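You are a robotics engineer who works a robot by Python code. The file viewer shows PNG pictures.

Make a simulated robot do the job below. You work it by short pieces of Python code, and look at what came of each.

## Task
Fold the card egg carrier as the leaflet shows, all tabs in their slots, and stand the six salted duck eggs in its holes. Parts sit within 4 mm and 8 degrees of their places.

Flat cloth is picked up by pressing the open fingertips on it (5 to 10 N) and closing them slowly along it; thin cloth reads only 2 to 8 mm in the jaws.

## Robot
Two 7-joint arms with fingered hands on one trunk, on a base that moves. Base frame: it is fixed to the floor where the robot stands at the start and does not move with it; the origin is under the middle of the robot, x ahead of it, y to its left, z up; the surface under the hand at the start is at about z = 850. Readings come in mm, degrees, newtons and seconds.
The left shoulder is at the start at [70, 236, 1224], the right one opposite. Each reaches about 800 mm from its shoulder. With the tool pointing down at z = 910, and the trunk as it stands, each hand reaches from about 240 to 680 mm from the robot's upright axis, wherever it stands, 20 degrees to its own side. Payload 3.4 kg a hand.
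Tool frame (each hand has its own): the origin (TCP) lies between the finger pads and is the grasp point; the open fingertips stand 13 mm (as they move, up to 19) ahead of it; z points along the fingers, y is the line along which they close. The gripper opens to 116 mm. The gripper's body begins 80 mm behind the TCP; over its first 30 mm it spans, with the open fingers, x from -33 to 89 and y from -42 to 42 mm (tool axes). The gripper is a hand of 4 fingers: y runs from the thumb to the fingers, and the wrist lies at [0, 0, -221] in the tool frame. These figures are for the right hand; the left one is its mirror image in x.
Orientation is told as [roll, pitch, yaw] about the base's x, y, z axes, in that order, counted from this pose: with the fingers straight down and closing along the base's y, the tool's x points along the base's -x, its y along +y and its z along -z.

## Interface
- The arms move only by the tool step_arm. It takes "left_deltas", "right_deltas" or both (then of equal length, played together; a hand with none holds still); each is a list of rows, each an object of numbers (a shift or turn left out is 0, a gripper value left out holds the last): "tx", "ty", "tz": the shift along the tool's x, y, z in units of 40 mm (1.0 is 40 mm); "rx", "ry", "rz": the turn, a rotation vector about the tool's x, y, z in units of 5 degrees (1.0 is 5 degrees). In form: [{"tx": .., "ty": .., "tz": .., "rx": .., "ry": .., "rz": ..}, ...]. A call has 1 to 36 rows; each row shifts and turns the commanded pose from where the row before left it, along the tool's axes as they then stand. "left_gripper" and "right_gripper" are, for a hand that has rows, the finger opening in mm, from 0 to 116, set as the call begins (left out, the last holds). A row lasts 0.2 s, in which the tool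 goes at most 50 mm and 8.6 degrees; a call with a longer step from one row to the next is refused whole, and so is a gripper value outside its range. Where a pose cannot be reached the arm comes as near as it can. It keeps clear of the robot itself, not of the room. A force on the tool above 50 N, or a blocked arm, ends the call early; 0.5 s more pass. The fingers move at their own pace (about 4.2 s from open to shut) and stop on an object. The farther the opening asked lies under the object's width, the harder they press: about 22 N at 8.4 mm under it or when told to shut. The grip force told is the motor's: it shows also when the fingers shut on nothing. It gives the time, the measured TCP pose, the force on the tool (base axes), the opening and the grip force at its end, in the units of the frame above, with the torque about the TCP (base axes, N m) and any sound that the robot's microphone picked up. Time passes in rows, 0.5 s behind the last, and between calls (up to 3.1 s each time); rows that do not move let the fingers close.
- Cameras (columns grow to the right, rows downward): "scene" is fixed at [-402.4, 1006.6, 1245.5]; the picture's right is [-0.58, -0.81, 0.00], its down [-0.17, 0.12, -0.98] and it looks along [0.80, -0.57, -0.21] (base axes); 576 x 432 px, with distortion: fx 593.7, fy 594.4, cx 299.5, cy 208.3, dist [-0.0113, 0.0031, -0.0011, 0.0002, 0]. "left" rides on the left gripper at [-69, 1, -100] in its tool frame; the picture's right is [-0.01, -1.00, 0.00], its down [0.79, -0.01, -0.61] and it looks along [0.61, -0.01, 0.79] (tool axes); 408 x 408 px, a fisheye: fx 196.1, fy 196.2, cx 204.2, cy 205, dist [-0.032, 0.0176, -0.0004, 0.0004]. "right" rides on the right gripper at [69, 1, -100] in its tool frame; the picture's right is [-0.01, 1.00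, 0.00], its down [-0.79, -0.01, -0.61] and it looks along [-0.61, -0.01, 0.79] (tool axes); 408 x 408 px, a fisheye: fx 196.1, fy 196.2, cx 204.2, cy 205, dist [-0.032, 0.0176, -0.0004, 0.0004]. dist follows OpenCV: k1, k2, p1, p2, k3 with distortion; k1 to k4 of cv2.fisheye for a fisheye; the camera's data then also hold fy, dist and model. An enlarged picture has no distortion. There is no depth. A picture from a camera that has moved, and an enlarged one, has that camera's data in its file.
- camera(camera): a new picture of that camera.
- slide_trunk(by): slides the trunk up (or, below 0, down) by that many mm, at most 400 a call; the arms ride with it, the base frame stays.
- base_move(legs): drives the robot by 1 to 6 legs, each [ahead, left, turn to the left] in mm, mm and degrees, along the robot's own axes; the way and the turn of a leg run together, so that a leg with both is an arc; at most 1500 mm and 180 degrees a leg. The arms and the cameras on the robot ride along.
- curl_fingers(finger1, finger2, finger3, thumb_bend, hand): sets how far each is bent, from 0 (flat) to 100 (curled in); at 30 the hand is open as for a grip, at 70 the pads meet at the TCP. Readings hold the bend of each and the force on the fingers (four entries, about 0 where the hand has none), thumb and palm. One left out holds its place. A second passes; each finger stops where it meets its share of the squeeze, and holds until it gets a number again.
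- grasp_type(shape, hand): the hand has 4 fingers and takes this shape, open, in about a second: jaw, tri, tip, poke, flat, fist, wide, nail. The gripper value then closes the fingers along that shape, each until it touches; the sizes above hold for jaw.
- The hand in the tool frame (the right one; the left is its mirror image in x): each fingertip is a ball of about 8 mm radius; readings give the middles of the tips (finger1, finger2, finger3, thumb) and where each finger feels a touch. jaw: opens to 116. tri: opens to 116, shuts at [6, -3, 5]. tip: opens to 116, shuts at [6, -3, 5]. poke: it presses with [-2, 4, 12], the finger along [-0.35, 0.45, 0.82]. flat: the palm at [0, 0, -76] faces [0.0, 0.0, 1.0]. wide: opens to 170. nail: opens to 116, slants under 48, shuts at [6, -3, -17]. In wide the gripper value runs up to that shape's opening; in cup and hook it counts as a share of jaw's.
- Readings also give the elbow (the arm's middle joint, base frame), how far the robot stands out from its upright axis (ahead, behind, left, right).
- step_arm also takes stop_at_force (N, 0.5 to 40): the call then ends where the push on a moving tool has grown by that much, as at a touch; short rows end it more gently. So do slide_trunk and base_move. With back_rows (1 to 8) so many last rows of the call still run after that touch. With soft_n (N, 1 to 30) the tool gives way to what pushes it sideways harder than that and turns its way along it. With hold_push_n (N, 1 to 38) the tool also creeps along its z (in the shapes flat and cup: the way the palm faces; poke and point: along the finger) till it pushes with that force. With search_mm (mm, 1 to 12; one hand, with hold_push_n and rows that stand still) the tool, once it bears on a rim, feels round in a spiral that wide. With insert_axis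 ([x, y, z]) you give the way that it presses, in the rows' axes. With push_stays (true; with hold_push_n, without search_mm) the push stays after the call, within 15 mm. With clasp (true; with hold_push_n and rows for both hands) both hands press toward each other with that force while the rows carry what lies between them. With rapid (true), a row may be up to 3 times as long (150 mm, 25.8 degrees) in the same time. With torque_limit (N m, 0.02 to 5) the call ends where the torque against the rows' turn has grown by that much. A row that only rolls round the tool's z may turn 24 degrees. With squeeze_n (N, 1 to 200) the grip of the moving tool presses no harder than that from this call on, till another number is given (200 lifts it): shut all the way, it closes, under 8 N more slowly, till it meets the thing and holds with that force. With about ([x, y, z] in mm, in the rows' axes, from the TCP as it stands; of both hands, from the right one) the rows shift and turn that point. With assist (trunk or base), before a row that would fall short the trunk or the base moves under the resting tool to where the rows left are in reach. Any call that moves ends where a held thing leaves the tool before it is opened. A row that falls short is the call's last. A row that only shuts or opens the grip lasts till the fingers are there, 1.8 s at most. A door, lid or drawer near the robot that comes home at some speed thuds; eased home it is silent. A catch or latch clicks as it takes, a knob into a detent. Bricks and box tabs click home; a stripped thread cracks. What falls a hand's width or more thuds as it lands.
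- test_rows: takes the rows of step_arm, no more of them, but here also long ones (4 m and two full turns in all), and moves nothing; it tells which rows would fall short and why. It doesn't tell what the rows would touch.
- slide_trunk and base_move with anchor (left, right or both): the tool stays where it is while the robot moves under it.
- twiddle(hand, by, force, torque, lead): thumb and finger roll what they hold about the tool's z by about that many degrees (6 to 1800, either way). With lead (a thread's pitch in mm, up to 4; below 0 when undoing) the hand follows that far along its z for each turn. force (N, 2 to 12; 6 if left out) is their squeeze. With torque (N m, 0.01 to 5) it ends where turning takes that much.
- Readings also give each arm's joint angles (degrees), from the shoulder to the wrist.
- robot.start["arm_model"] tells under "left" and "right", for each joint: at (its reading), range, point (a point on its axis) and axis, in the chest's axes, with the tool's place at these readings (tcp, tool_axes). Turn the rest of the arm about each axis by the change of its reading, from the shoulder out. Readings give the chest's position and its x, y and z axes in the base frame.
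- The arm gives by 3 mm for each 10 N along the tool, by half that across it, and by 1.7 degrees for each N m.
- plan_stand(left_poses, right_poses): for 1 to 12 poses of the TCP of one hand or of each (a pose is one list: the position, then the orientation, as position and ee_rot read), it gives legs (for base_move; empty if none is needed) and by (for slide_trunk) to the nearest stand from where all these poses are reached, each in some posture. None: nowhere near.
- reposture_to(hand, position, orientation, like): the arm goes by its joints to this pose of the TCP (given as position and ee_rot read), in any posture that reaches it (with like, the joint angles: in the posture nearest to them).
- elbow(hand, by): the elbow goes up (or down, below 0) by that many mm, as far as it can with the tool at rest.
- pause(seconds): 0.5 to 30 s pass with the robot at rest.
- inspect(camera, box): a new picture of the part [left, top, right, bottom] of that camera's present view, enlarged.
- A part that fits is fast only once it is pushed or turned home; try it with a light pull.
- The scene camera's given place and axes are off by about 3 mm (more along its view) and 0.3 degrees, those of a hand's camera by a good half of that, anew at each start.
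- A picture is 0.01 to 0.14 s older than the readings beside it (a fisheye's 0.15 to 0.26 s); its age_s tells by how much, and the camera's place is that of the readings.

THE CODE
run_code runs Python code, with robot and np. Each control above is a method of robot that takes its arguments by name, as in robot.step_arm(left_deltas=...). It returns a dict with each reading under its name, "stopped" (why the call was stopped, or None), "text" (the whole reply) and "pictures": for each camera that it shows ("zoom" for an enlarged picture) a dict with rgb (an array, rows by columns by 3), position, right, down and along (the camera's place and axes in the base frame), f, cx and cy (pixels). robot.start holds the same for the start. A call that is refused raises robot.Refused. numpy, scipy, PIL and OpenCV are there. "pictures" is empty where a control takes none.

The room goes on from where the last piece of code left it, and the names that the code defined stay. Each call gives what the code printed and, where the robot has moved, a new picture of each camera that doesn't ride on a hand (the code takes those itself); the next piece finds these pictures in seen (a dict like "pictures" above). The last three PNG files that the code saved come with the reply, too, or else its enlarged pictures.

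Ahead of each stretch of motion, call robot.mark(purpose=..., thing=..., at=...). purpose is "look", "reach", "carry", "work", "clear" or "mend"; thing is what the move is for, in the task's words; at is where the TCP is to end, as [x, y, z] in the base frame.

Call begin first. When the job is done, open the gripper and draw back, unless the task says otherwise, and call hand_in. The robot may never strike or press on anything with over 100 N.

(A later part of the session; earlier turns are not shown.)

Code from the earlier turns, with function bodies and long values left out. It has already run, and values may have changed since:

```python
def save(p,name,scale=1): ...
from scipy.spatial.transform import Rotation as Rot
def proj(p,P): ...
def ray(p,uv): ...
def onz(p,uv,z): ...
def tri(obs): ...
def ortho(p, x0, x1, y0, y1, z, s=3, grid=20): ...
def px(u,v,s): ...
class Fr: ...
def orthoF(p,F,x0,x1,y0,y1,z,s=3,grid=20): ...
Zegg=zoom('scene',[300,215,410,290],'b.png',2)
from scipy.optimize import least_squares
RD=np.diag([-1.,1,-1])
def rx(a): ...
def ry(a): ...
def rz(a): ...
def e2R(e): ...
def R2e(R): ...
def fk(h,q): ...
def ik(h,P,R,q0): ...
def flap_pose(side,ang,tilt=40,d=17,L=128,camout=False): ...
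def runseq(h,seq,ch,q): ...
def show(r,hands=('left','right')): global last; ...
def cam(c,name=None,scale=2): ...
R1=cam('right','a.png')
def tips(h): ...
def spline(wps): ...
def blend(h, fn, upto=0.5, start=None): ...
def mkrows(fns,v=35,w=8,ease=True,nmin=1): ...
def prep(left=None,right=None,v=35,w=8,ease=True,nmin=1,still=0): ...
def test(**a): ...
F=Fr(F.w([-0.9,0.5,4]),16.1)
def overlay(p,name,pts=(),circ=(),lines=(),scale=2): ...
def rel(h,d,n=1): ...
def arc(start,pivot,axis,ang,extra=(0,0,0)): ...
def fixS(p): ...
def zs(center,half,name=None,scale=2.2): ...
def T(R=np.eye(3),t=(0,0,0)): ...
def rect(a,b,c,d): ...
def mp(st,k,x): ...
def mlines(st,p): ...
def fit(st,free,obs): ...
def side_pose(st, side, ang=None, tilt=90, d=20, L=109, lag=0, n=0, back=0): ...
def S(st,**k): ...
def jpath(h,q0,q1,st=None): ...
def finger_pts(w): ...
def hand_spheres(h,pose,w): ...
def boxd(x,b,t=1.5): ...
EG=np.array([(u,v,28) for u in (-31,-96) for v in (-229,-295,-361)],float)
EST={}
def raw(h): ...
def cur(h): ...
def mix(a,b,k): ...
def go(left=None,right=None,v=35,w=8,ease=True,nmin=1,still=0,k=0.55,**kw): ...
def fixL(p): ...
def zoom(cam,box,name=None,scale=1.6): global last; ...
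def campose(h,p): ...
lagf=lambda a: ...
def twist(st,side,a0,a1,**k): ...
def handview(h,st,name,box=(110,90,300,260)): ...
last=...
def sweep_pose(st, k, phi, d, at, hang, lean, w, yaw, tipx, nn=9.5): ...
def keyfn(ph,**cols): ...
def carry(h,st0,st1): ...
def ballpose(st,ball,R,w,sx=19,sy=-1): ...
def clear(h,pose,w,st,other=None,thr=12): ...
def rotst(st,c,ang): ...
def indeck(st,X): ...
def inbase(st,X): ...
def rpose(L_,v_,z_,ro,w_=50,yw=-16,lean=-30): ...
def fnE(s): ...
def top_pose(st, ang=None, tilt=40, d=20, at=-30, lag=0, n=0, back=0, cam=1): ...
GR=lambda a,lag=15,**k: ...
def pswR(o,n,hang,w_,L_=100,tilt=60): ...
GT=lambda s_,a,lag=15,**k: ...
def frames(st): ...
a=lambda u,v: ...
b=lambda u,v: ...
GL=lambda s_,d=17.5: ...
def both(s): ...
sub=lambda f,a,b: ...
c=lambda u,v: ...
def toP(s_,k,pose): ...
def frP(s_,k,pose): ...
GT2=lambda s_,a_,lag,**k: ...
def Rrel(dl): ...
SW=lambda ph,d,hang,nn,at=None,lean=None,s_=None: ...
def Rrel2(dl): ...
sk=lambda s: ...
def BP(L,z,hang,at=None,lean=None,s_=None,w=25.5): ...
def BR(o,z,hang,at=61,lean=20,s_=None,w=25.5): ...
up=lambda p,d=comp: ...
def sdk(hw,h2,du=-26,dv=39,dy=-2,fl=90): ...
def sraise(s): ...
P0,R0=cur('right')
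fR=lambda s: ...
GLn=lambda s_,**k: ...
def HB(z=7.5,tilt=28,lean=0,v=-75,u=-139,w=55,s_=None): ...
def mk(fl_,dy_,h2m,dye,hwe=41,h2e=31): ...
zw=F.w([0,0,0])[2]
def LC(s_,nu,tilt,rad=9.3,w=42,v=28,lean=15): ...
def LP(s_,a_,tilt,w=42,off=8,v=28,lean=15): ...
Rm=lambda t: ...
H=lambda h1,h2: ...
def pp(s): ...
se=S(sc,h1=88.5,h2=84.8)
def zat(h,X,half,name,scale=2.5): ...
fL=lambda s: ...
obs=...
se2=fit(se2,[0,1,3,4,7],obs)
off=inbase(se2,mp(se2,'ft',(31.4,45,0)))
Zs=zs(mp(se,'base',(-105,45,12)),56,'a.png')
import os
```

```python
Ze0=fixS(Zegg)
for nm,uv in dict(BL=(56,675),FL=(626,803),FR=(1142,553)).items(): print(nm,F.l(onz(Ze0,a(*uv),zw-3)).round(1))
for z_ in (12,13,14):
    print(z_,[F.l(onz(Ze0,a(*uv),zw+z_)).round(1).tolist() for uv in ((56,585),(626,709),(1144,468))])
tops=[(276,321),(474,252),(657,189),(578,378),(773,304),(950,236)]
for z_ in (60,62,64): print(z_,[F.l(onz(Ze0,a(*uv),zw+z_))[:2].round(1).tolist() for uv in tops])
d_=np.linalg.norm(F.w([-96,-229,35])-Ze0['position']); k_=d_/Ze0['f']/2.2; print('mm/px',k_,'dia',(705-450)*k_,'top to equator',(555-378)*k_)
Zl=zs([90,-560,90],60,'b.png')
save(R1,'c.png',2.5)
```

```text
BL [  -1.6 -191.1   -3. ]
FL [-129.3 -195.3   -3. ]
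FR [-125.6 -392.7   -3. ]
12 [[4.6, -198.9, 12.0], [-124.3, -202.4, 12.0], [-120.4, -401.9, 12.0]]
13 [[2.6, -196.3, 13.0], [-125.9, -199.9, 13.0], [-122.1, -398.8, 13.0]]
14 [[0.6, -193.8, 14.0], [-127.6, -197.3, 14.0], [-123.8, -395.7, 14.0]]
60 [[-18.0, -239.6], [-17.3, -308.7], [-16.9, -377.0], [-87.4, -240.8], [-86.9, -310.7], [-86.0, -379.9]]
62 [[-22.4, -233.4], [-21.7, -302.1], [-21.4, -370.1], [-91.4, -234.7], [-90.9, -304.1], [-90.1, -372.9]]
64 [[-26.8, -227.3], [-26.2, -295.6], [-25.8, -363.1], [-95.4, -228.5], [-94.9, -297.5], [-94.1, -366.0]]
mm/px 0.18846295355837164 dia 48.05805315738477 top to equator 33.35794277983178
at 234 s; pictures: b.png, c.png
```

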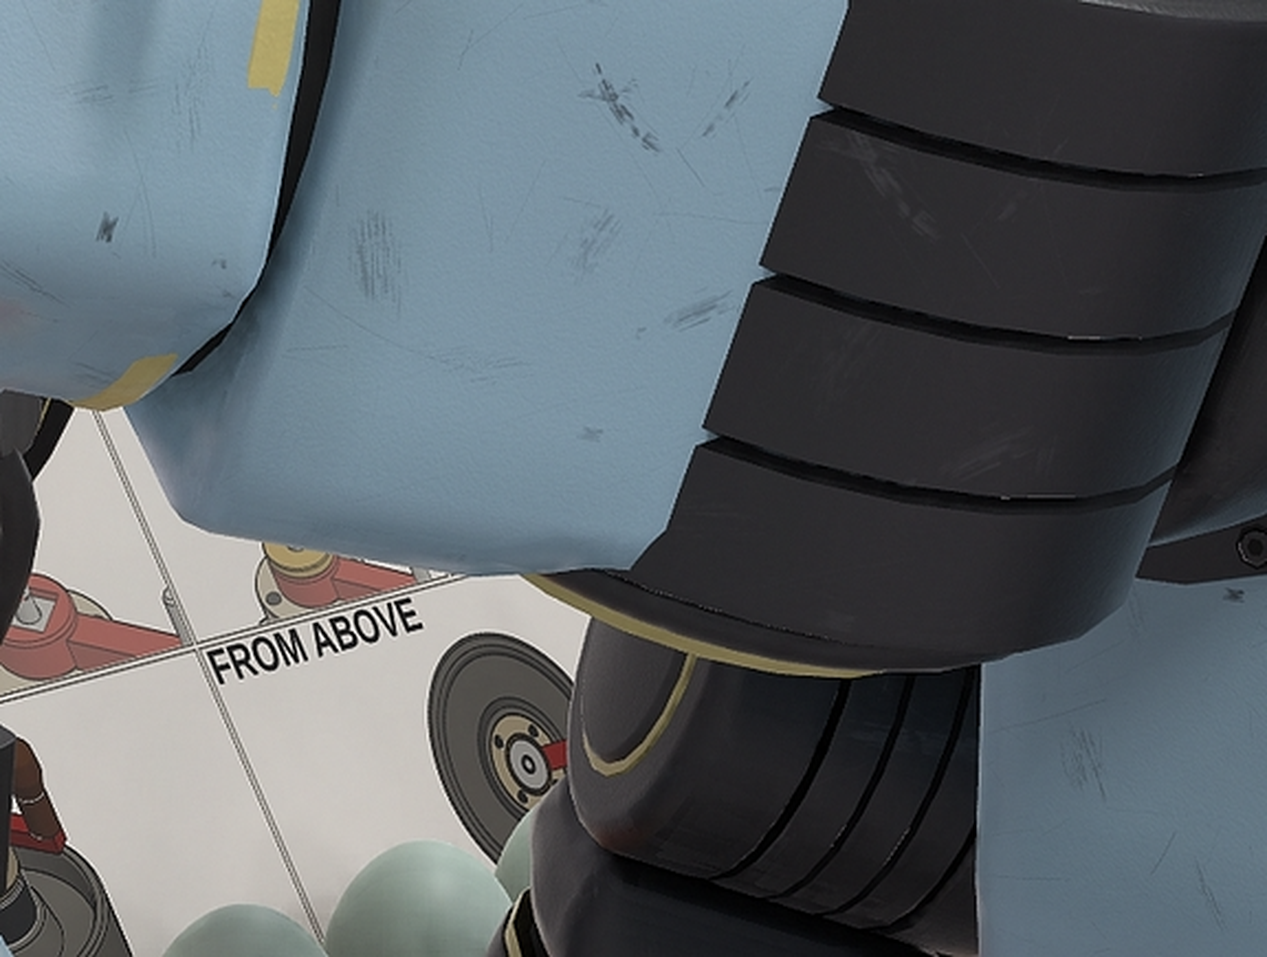

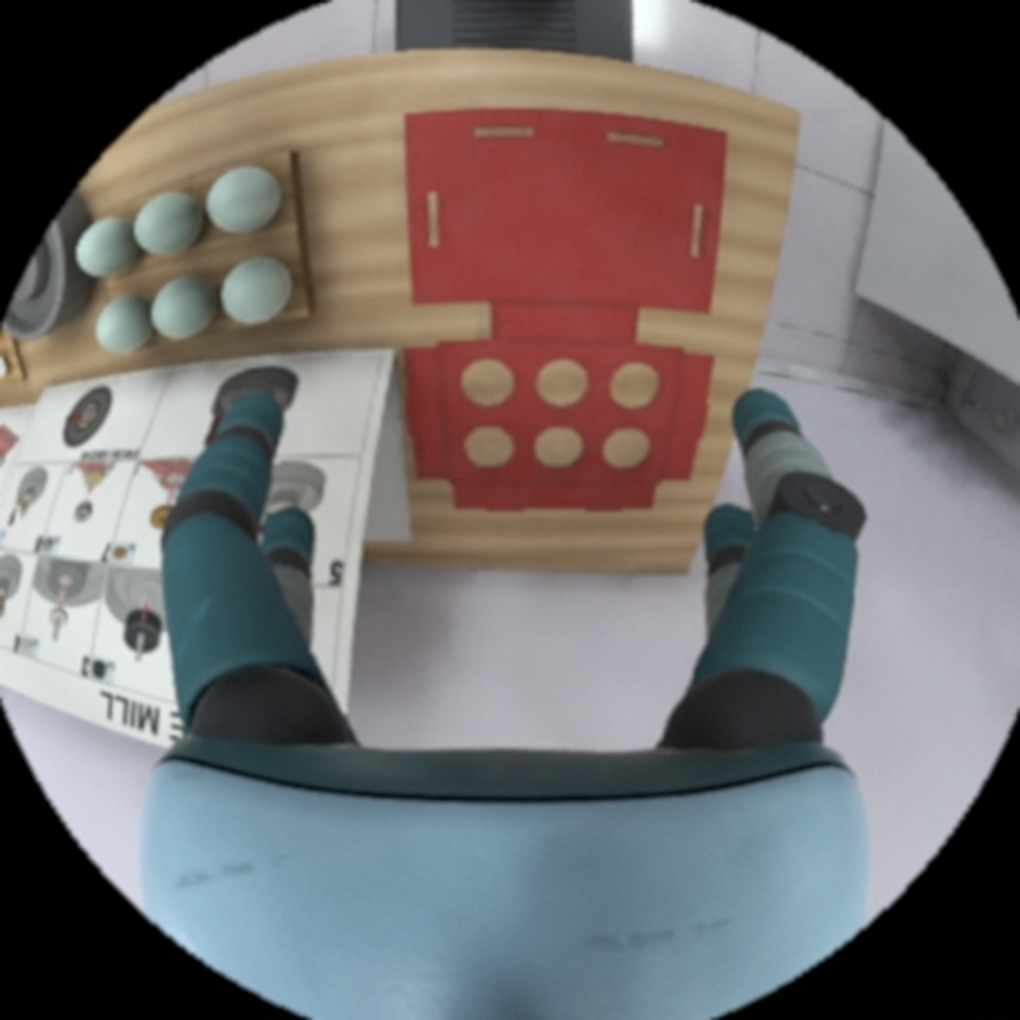

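```python
sC=np.array([-12.5,37,-2.4,90,90,90,90,90,0,0,0.])
EG=np.array([[-96,-228,30],[-95.5,-296.5,30],[-95,-365,30],[-27.5,-226.5,30],[-27,-295,30],[-26.5,-363,30.]])
TILT=10
RE=lambda yaw:rz(yaw)@ry(-TILT)@rz(90)@RD
def EP(cen,dz=0,yaw=0.5):
    R=RE(yaw); return np.array(cen,float)+[0,0,dz+1.5]-R@np.array([0,0,4.5]),R
P,R=cur('right'); cz=np.array([0,0,8.])
wR=[(P+[-4,0,22],R),(P+[0,-14,62],rz(-2)@ry(-24)@rz(90)@RD),(np.array([-140,-135,98.]),rz(-1)@ry(-15)@rz(90)@RD),EP(EG[0]+[-3,10,0],60),EP(EG[0],44)]
P,R=cur('left'); RL=rz(-2.5)@rx(-15)@rz(90)@RD
wL=[(P+[-3,6,32],R),(np.array([-105,130,120.]),rz(-2.5)@ry(-8)@rx(-15)@rz(90)@RD),(np.array([-72,220,130.]),RL)]
f=spline([cur('right')]+wR); g=spline([cur('left')]+wL)
for s in np.linspace(0,1,11): print(round(s,1),f(s)[0].round(),clear('right',f(s),50,sC,hand_spheres('left',g(s),min(90,42+70*s)),thr=12),clear('left',g(s),min(90,42+70*s),sC,thr=12))
r=test(left=wL,right=[up(p,cz) for p in wR],v=30,w=7)
```

```text
0.0 [-189.  -12.   -9.] {'base': ('th0', -4.8), 'deck': ('f32', 7.6), 'ft': ('f30', 5.3), 'table': ('th0', -1.8)} {'deck': ('f10', 5.6), 'ft': ('f10', 4.1)}
0.1 [-193.  -12.   14.] {'deck': ('f30', 10.9), 'ft': ('f30', 9.3)} {}
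0.2 [-191.  -19.   40.] {} {}
0.3 [-186.  -33.   60.] {} {}
0.4 [-175.  -59.   77.] {} {}
0.5 [-160.  -93.   91.] {} {}
0.6 [-144. -127.   98.] {} {}
0.7 [-128. -159.   98.] {} {}
0.8 [-112. -192.   97.] {} {}
0.9 [-100. -216.   96.] {} {}
1.0 [ -97. -228.   80.] {} {}
[13, 13] every row is in reach
left fingertips at the last pose, as now bent (base frame): [[402.0, 651.0, 974.0], [411.0, 616.0, 984.0], [467.0, 629.0, 982.0], [459.0, 664.0, 973.0]]
right fingertips at the last pose, as now bent (base frame): [[516.0, 179.0, 923.0], [505.0, 216.0, 923.0], [567.0, 234.0, 933.0], [578.0, 197.0, 933.0]]
at 234 s; pictures: scene
```

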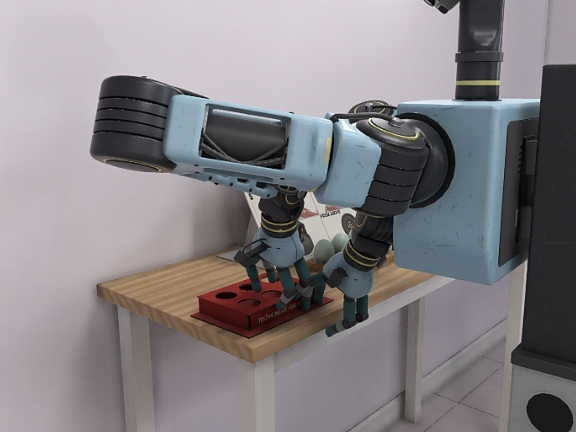

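```python
robot.mark(purpose='reach',thing='first salted duck egg',at=F.w(EP(EG[0])[0]).tolist())
r=go(left=wL,right=[up(p,cz) for p in wR],v=30,w=7,left_gripper=90,right_gripper=48)
def eggpts(cen,axis=(0,0,1),n=40,m=48,R_=24.,bt=34.5,bb=29.5):
    t=np.linspace(-np.pi/2,np.pi/2,n); rr=R_*np.cos(t); zz=np.where(t>0,bt,bb)*np.sin(t); ph=np.linspace(0,2*np.pi,m,endpoint=False)
    X=np.stack([np.outer(rr,np.cos(ph)),np.outer(rr,np.sin(ph)),np.outer(zz,np.ones(m))],-1).reshape(-1,3)
    Q=Rot.align_vectors([np.array(axis,float)/np.linalg.norm(axis)],[[0,0,1]])[0].as_matrix()
    return X@Q.T+cen
from scipy.spatial import ConvexHull
def eggline(p,cen,**k):
    X=eggpts(np.array(cen,float),**k); h=ConvexHull(proj(p,F.w(X))).vertices; return X[np.r_[h,h[0]]]
ZR=zoom('right',(80,20,310,250)); overlay(ZR,'b.png',lines=[eggline(ZR,e) for e in EG],circ=[(t,8) for t in tips('right')],scale=2.5); print(campose('right',ZR)[0])
Ze=zs([-62,-295,45],56); overlay(Ze,'a.png',lines=[eggline(Ze,e) for e in EG],circ=[(t,8) for t in tips('right')],scale=2.2)
ZL=handview('left',sC,'c.png',box=(110,110,300,280))
```

```text
t 235.8 stopped stopped in row 4 (right hand): the held thing left the tool; the commanded pose is now the measured one {}
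  left card pos [-124.3   72.5   92.5] rot [-16.6  14.5  83.3] F [ 0.22  0.04 -0.2 ] M [-0.   -0.01  0.  ] w 89.1 g 0.0 q [ 116.   58. -116.  142.  -98.   59.   81.] ff [0.1, 0.1, 0.0, 0.0, 0.0, 0.0]
  right card pos [-184.5  -30.6   57.5] rot [-22.5  -0.   88.2] F [-0.48 -0.59  0.  ] M [-0.   -0.01 -0.01] w 47.3 g 0.0 q [ 100.   10. -103.  133. -109.   88.  126.] ff [0.0, 0.1, 0.0, 0.1, 0.0, 0.0]
    left aim [-72. 220. 130.] off [ -52.3 -147.5  -37.5]
    right aim [ -96.8 -228.    87.9] off [-87.7 197.4 -30.4]
    stopped in row 4 (right hand) the held thing left the tool; the commanded pose is now the measured one
[-183.99  -30.05   57.55]
campose [-125.2   74.2   92. ]
at 236 s; pictures: scene, b.png, a.png, c.png
```

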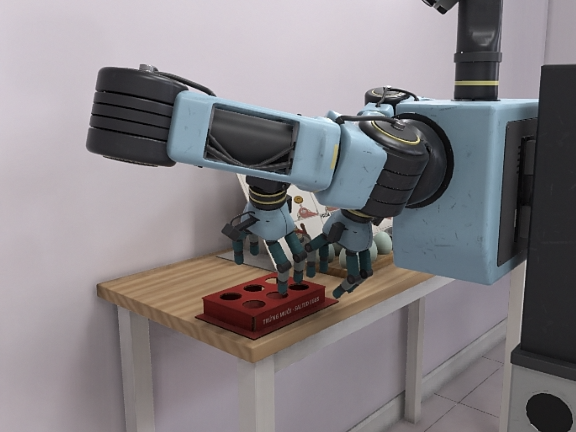

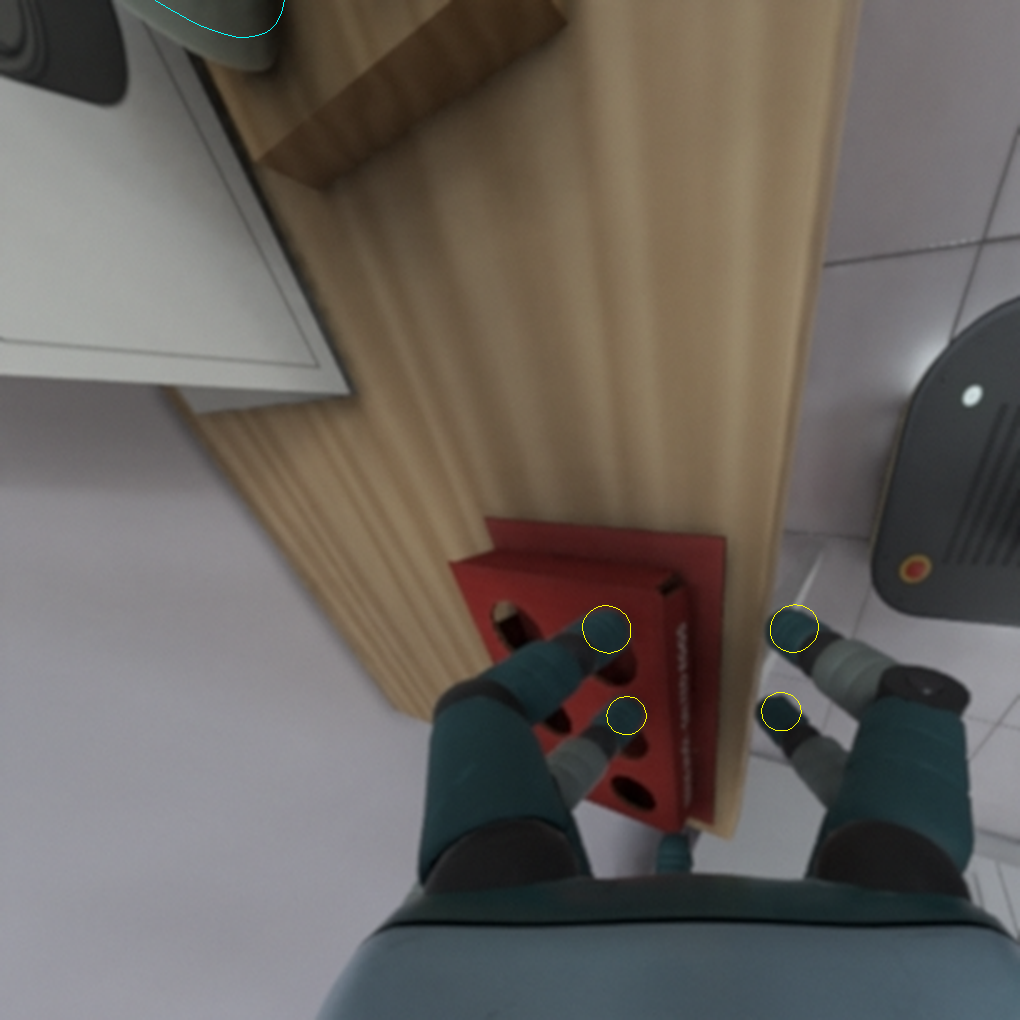

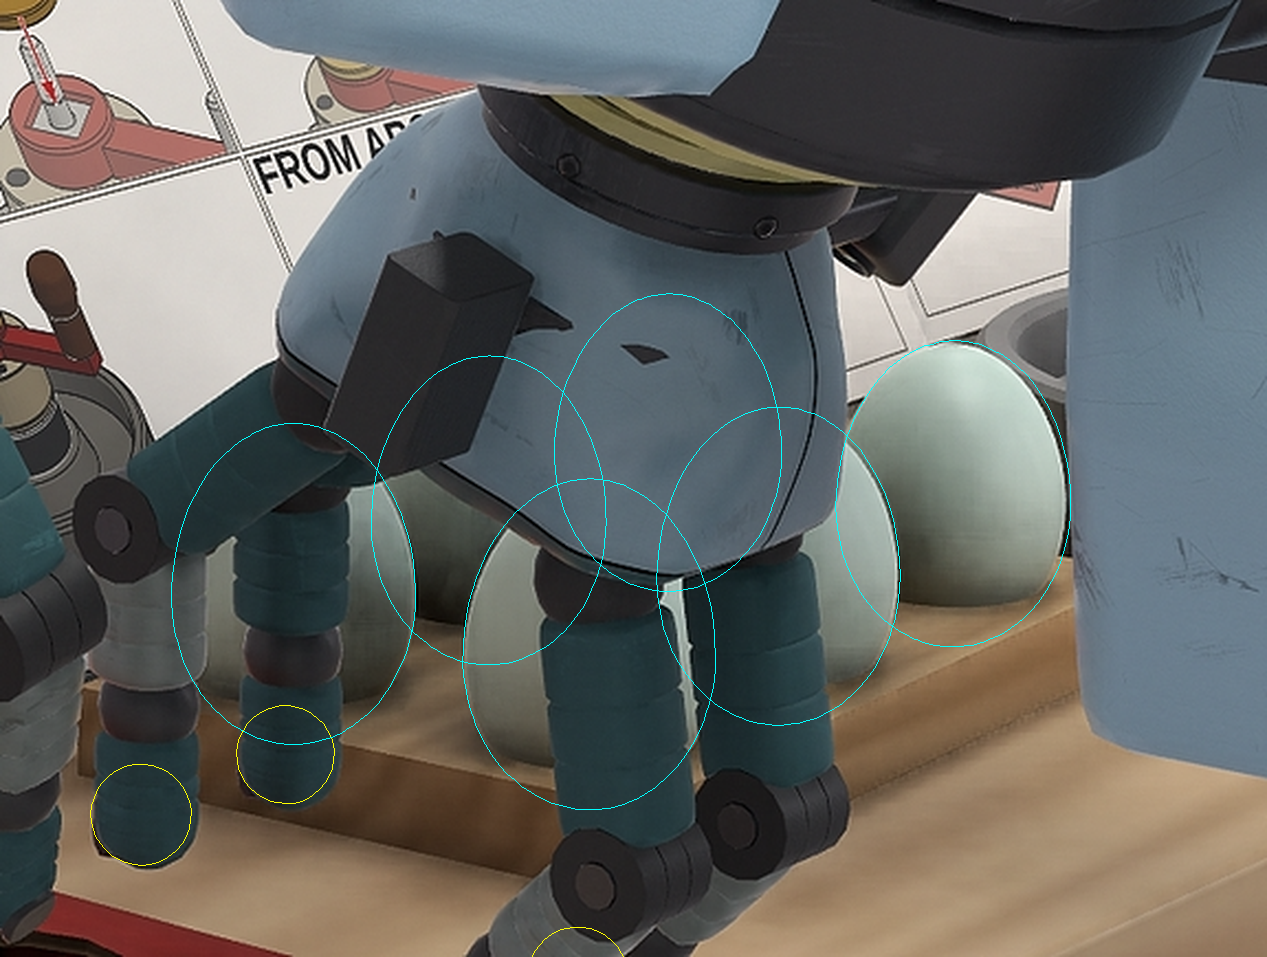

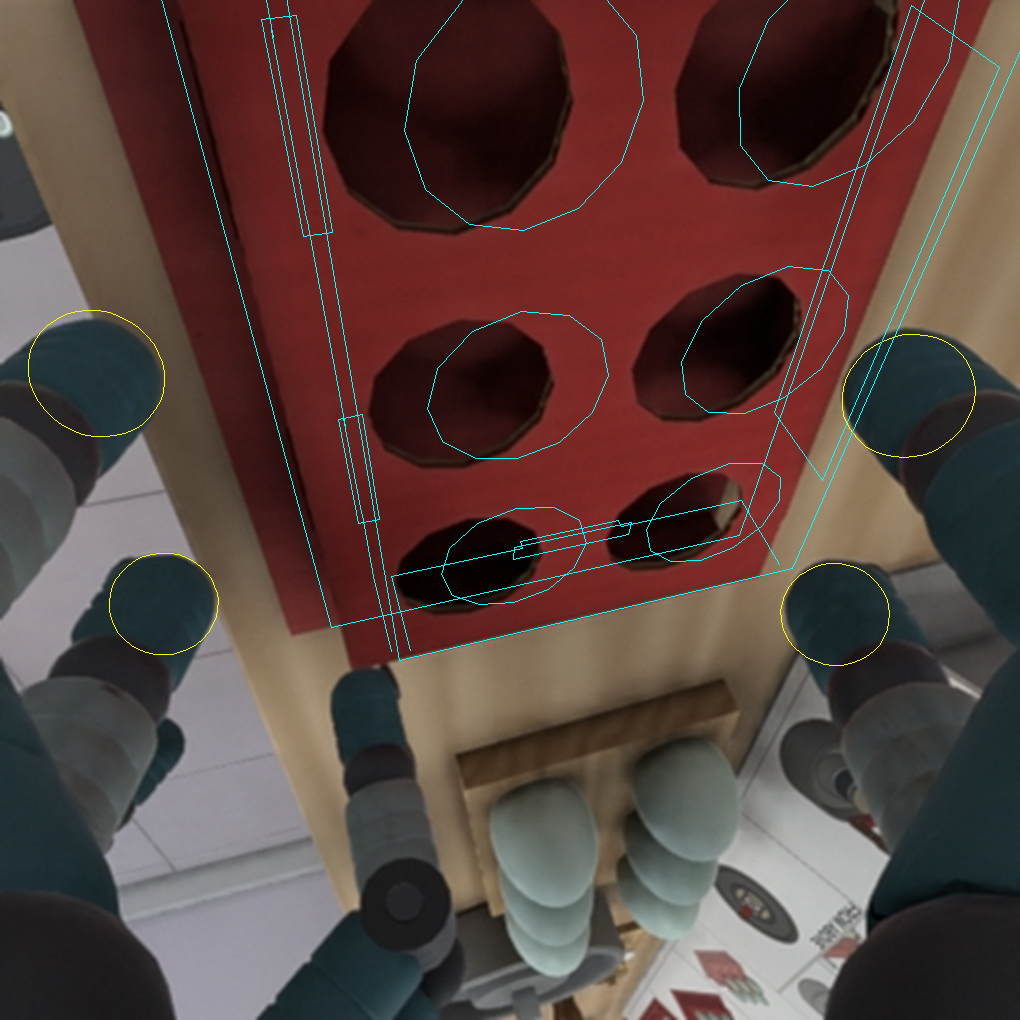

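```python
sC=S(sC,du=-25.5)
wR=[(np.array([-145,-125,98.]),rz(-1)@ry(-15)@rz(90)@RD),EP(EG[0]+[-4,16,0],60),EP(EG[0]+[0,3,0],46)]
wL=wL[1:]
r=go(left=wL,right=wR,v=30,w=7)
ZR=zoom('right',(80,20,310,250)); overlay(ZR,'b.png',lines=[eggline(ZR,e) for e in EG],circ=[(t,8) for t in tips('right')],scale=2.5); print(campose('right',ZR)[0])
Ze=zs([-62,-295,45],56); overlay(Ze,'a.png',lines=[eggline(Ze,e) for e in EG],circ=[(t,8) for t in tips('right')],scale=2.2)
ZL=handview('left',sC,'c.png',box=(140,140,270,270))
```

```text
t 239.0 stopped None {}
  left card pos [-72.6 218.9 129.6] rot [ 0.1 14.9 87.2] F [-0.56  0.58 -0.7 ] M [0.   0.   0.01] w 89.2 g 0.1 q [ 120.   72. -115.  116.  -69.   80.   38.] ff [0.0, 0.0, 0.0, 0.0, 0.0, 0.1]
  right card pos [ -97.5 -222.6   80.8] rot [-10.1  -0.1  90.4] F [0.14 0.48 0.2 ] M [-0.01 -0.02 -0.01] w 47.7 g 0.1 q [ 102.   63. -103.  134.  -97.   82.   72.] ff [0.0, 0.1, 0.0, 0.0, 0.0, 0.1]
    left aim [-72. 220. 130.] off [-0.6 -1.1 -0.4]
    right aim [ -96.8 -225.    81.9] off [-0.7  2.4 -1.1]
[ -97.16 -222.69   79.84]
campose [-71.7 219.9 128.3]
at 239 s; pictures: scene, b.png, a.png, c.png
```

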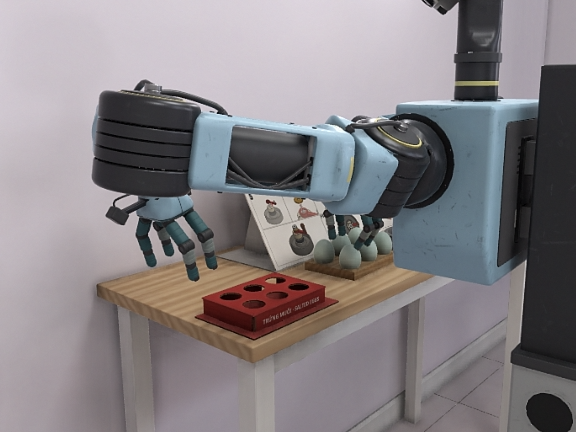

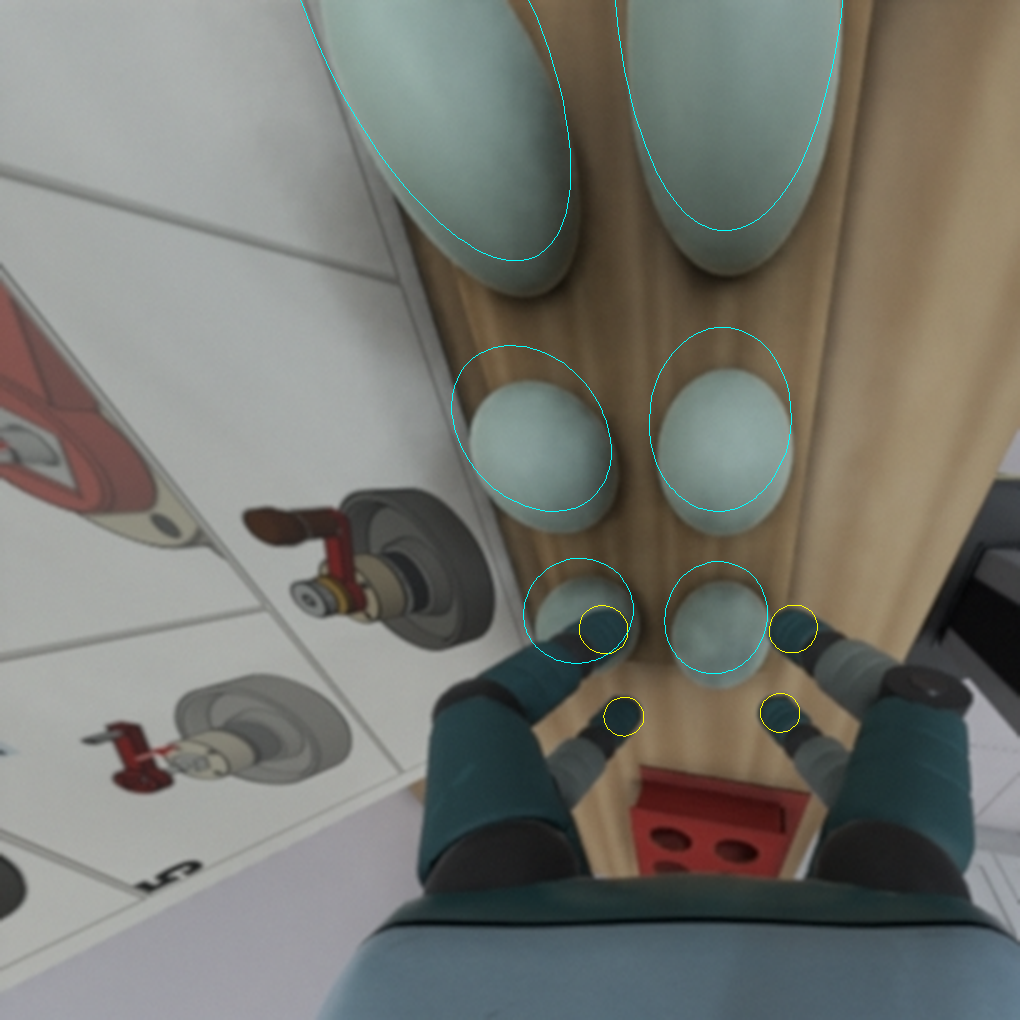

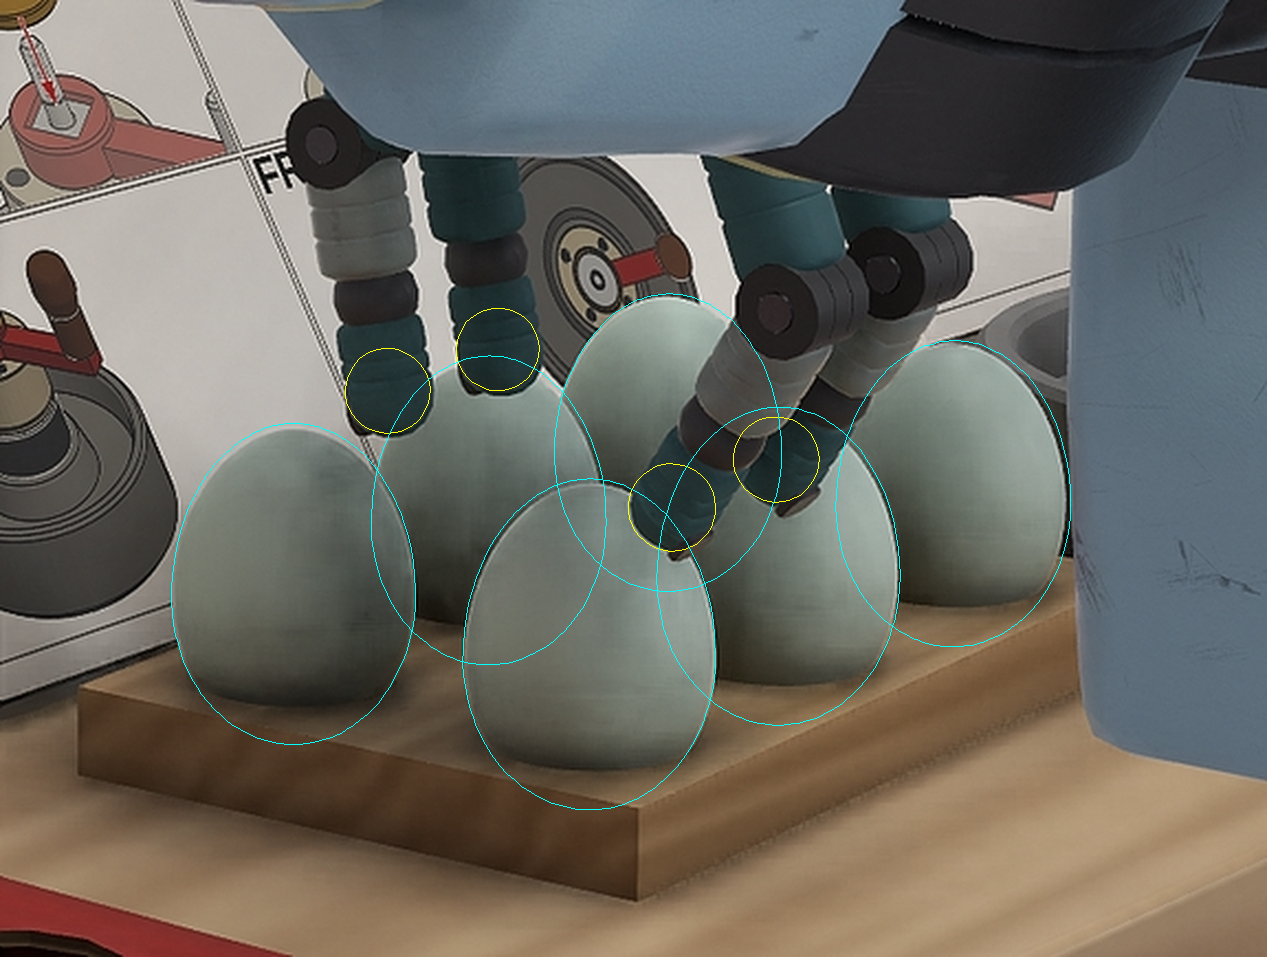

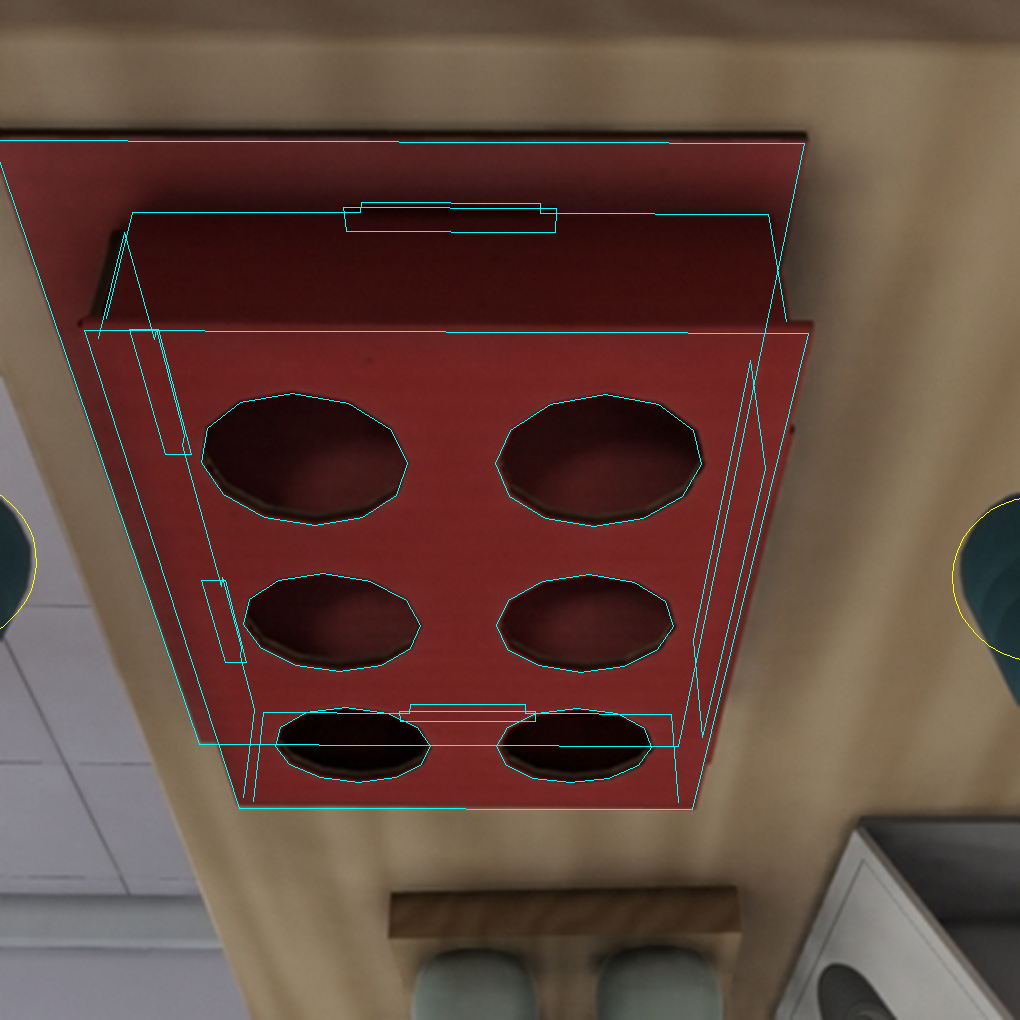

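```python
from scipy.ndimage import map_coordinates, gaussian_filter
SH=dict(R_=23.5,bt=34.5,bb=29.5)
def eggedges(p,cen,rng=10,**k):
    im=gaussian_filter(np.asarray(p['rgb'],float),(.7,.7,0)); sm=im.sum(2)+1
    q=(im[...,1]-im[...,0])/sm*3
    U=proj(p,F.w(eggline(p,cen,**{**SH,**k})))[:-1]; c0=U.mean(0); out=[]
    ang=np.arctan2(*(U-c0).T[::-1]); rad=np.linalg.norm(U-c0,axis=1)
    for an in np.linspace(-np.pi,np.pi,72,endpoint=False):
        r0=np.interp(an,ang,rad,period=2*np.pi); t=np.arange(r0-rng-4,r0+rng+4,.25); d=np.array([np.cos(an),np.sin(an)])
        pts=c0+t[:,None]*d
        if pts.min()<1 or pts[:,0].max()>q.shape[1]-2 or pts[:,1].max()>q.shape[0]-2: continue
        v_=map_coordinates(q,pts.T[::-1],order=1); rgb=np.stack([map_coordinates(im[...,i],pts.T[::-1],order=1) for i in range(3)],1)
        j=np.argmax(v_<-.06)
        if j<16 or j>len(t)-12 or v_[j+8]>-.1: continue
        inn=v_[max(0,j-30):j-10]
        if inn.min()<0.0 or inn.max()>.24: continue
        A,B=rgb[j-13],rgb[j+9]; al=(rgb[j-13:j+10]-A)@(B-A)/((B-A)@(B-A)); jj=np.argmax(al>.5)
        out.append(pts[j-13+jj])
    return np.array(out).reshape(-1,2)
def eggres(p,uv,cen,axis=(0,0,1),R_=23.5,bt=34.5,bb=29.5):
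    if not len(uv): return np.zeros(0)
    Q=Rot.align_vectors([np.array(axis,float)/np.linalg.norm(axis)],[[0,0,1]])[0].as_matrix()
    o=(F.l(p['position'])-cen)@Q; d=(ray(p,uv)@F.R)@Q
    t0=-(d@o); t=t0[:,None]+np.linspace(-16,16,65); X=o+d[:,None]*t[...,None]
    e=np.sqrt((X[...,0]**2+X[...,1]**2)/R_**2+(X[...,2]/np.where(X[...,2]>0,bt,bb))**2).min(1)
    return (e-1)*26
ZRa=zoom('right',(120,50,260,190))
E0=EG+[-3.5,9,0]
Ez=fixS(Zegg)
ed=[(i,ZRa,eggedges(ZRa,E0[i],10)) for i in range(6)]+[(i,ZR,eggedges(ZR,E0[i],7)) for i in (2,5)]
es=[(i,Ez,eggedges(Ez,EG[i],4)) for i in range(6)]
man={0:[(578,377),(450,555),(705,555),(486,440),(670,440)],3:[(276,321),(152,495),(399,495)],1:[(773,304),(890,470)],2:[(950,236),(1061,395)],4:[(474,252)],5:[(657,189)]}
es=[(i,p,np.vstack([uv,[a(*m) for m in man[i]]])) for i,p,uv in es]
print([len(x[2]) for x in ed+es])
def mkE(x): return np.array([x[:3]+rz(x[3])@np.array([x[4]*(i//3),-x[4]*(i%3),0]) for i in range(6)])
def f(x):
    E=mkE(x); sh=dict(R_=x[5],bt=x[6],bb=x[7])
    return np.concatenate([eggres(p,uv,E[i],**sh) for i,p,uv in ed]+[eggres(p,uv,E[i]+[x[8]*.8,x[8]*.6,x[9]],**sh) for i,p,uv in es]+[x[8:10]*.3])
s=least_squares(f,[*E0[0],.5,67,23.5,34.5,29.5,0,0],loss='soft_l1',f_scale=.5); print(s.x.round(1),np.abs(s.fun).mean())
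E1=mkE(s.x); SH=dict(R_=s.x[5],bt=s.x[6],bb=s.x[7]); print(E1.round(1))
overlay(ZRa,'b.png',lines=[eggline(ZRa,e,**SH) for e in E1],pts=[F.l(onz(ZRa,u_,zw+30)) for i,p,uv in ed if p is ZRa for u_ in uv],scale=2.5)
overlay(Ez,'a.png',lines=[eggline(Ez,e,**SH) for e in E1],scale=2.2); print(campose('right',ZRa)[0],cur('right')[0])
```

```text
[45, 72, 0, 45, 45, 0, 45, 34, 13, 7, 12, 7, 1, 4]
[ -98.8 -219.8   30.8    1.1   68.3   23.7   33.4   28.6   -2.2    1.5] 0.09737125712165211
[[ -98.8 -219.8   30.8]
 [ -97.5 -288.1   30.8]
 [ -96.3 -356.4   30.8]
 [ -30.5 -218.5   30.8]
 [ -29.2 -286.8   30.8]
 [ -28.  -355.1   30.8]]
[ -97.16 -222.69   79.84] [ -97.15 -223.7    81.31]
at 239 s; pictures: b.png, a.png
```

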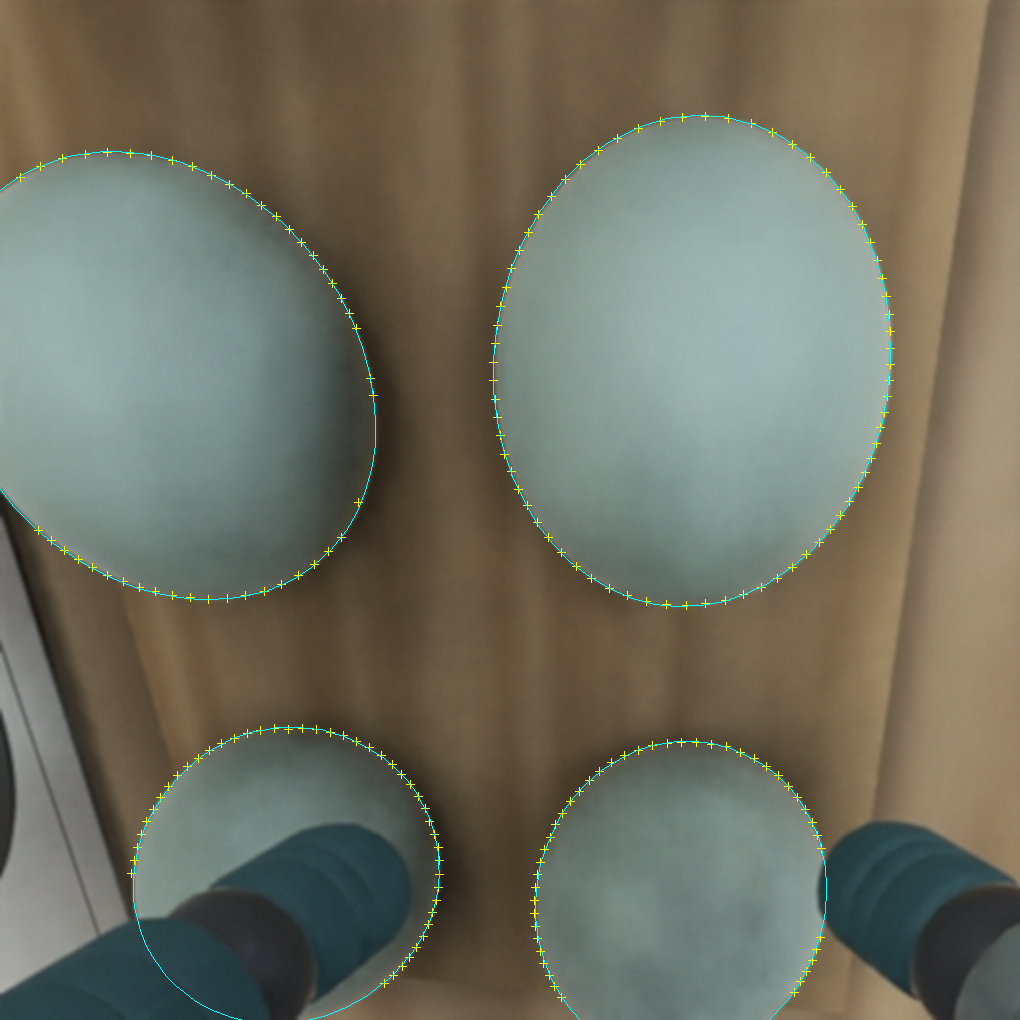

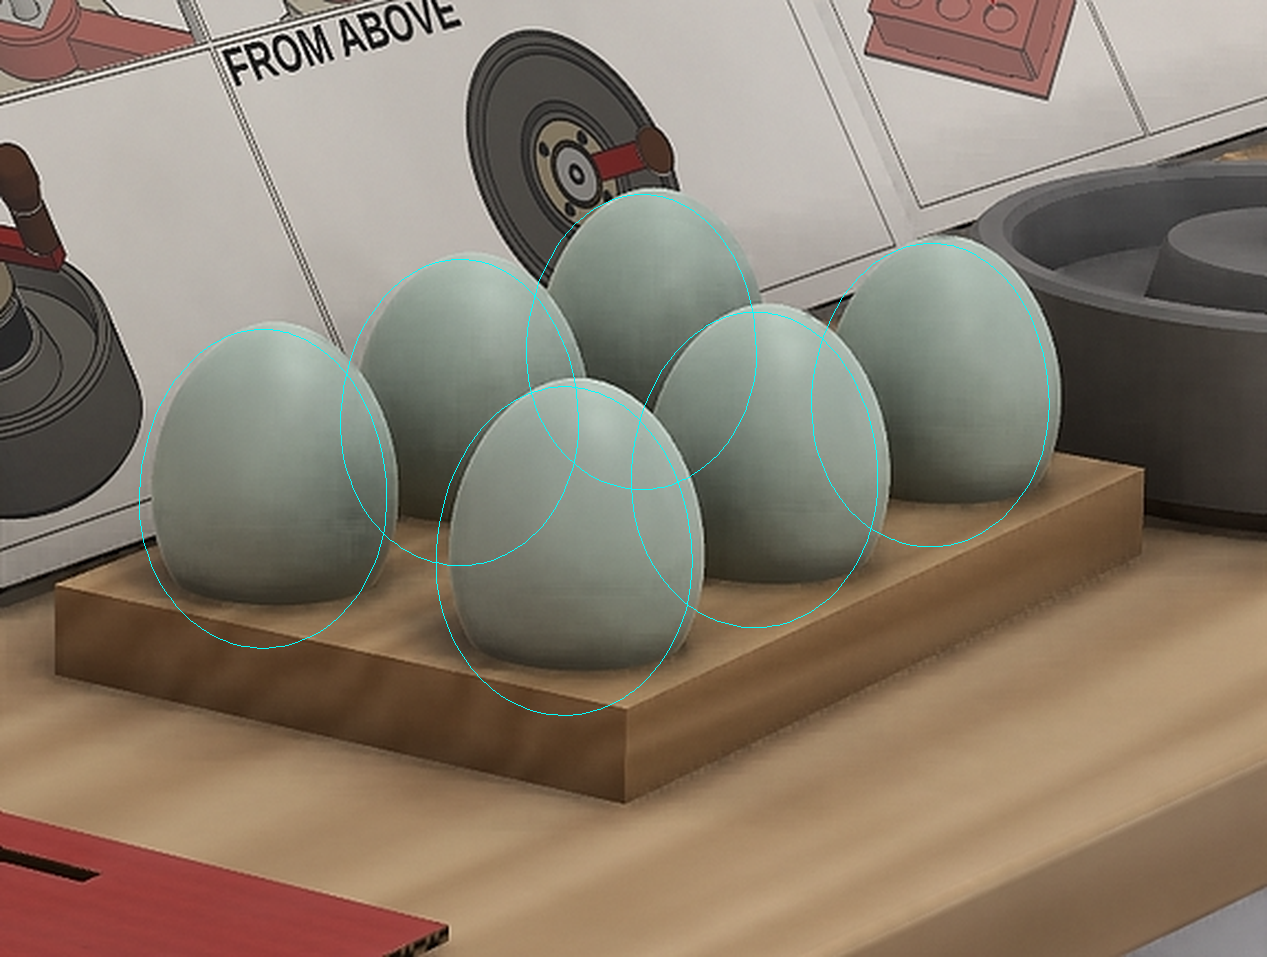

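```python
EG=E1.copy(); EST['right']=campose('right',ZRa)
def EP(cen,dz=0,yaw=1.):
    R=RE(yaw); return np.array(cen,float)+[0,0,dz+2]-R@np.array([0,0,4.5]),R
def fitegg(p,cen,rng=12,free='uvz',axis=(0,0,1),it=2):
    cen=np.array(cen,float); idx=['uvz'.index(k) for k in free]
    for n_ in range(it):
        uv=eggedges(p,cen,rng if n_==0 else 5,axis=axis)
        if len(uv)<8: print('few edges',len(uv)); return cen
        def f(x):
            c_=cen.copy(); c_[idx]=x; return eggres(p,uv,c_,axis,**SH)
        s=least_squares(f,cen[idx],loss='soft_l1',f_scale=.3); cen[idx]=s.x
    print('egg',cen.round(1),'n',len(uv),'res',np.abs(s.fun).mean().round(2)); return cen
def show1(r): return show(r,('right',))
r=go(right=[EP(EG[0],22),EP(EG[0])],v=14)
ZRa=zoom('right',(140,130,268,258)); cp=campose('right',ZRa)
e=fitegg(ZRa,EG[0]+cp[0]-cur('right')[0]); et=cp[1].T@(e-cp[0]); print('egg in tool',et.round(1),'want',(EP(EG[0])[1].T@(EG[0]-EP(EG[0])[0])).round(1))
overlay(ZRa,'b.png',lines=[eggline(ZRa,e,**SH)],circ=[(t,8) for t in cp[0]+np.array(last['right_fingertips'])@cp[1].T],scale=2.5)
Ze=zs([-90,-230,45],48,'a.png')
```

```text
t 240.5 stopped None {}
  left card pos [-71.7 217.9 129. ] rot [ 0.1 14.9 87.3] F [-0.51 -0.69  0.6 ] M [ 0.01  0.04 -0.01] w 89.2 g 0.0 q [ 120.   72. -115.  116.  -69.   80.   38.] ff [0.0, 0.0, 0.2, 0.0, 0.0, 0.1]
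  right card pos [-100.  -221.8   37.5] rot [-9.7 -0.4 90.9] F [-0.14 -0.48 -0.3 ] M [ 0.01  0.01 -0.01] w 47.7 g 0.1 q [  97.   62. -106.  134. -104.   77.   73.] ff [0.1, 0.0, 0.1, 0.0, 0.0, 0.1]
    right aim [ -99.6 -219.8   37.2] off [-0.4 -2.   0.3]
egg [ -98.1 -219.    27.9] n 51 res 0.1
egg in tool [-1.9 -0.2  8.9] want [-0.   0.3  6.5]
at 240 s; pictures: scene, b.png, a.png
```

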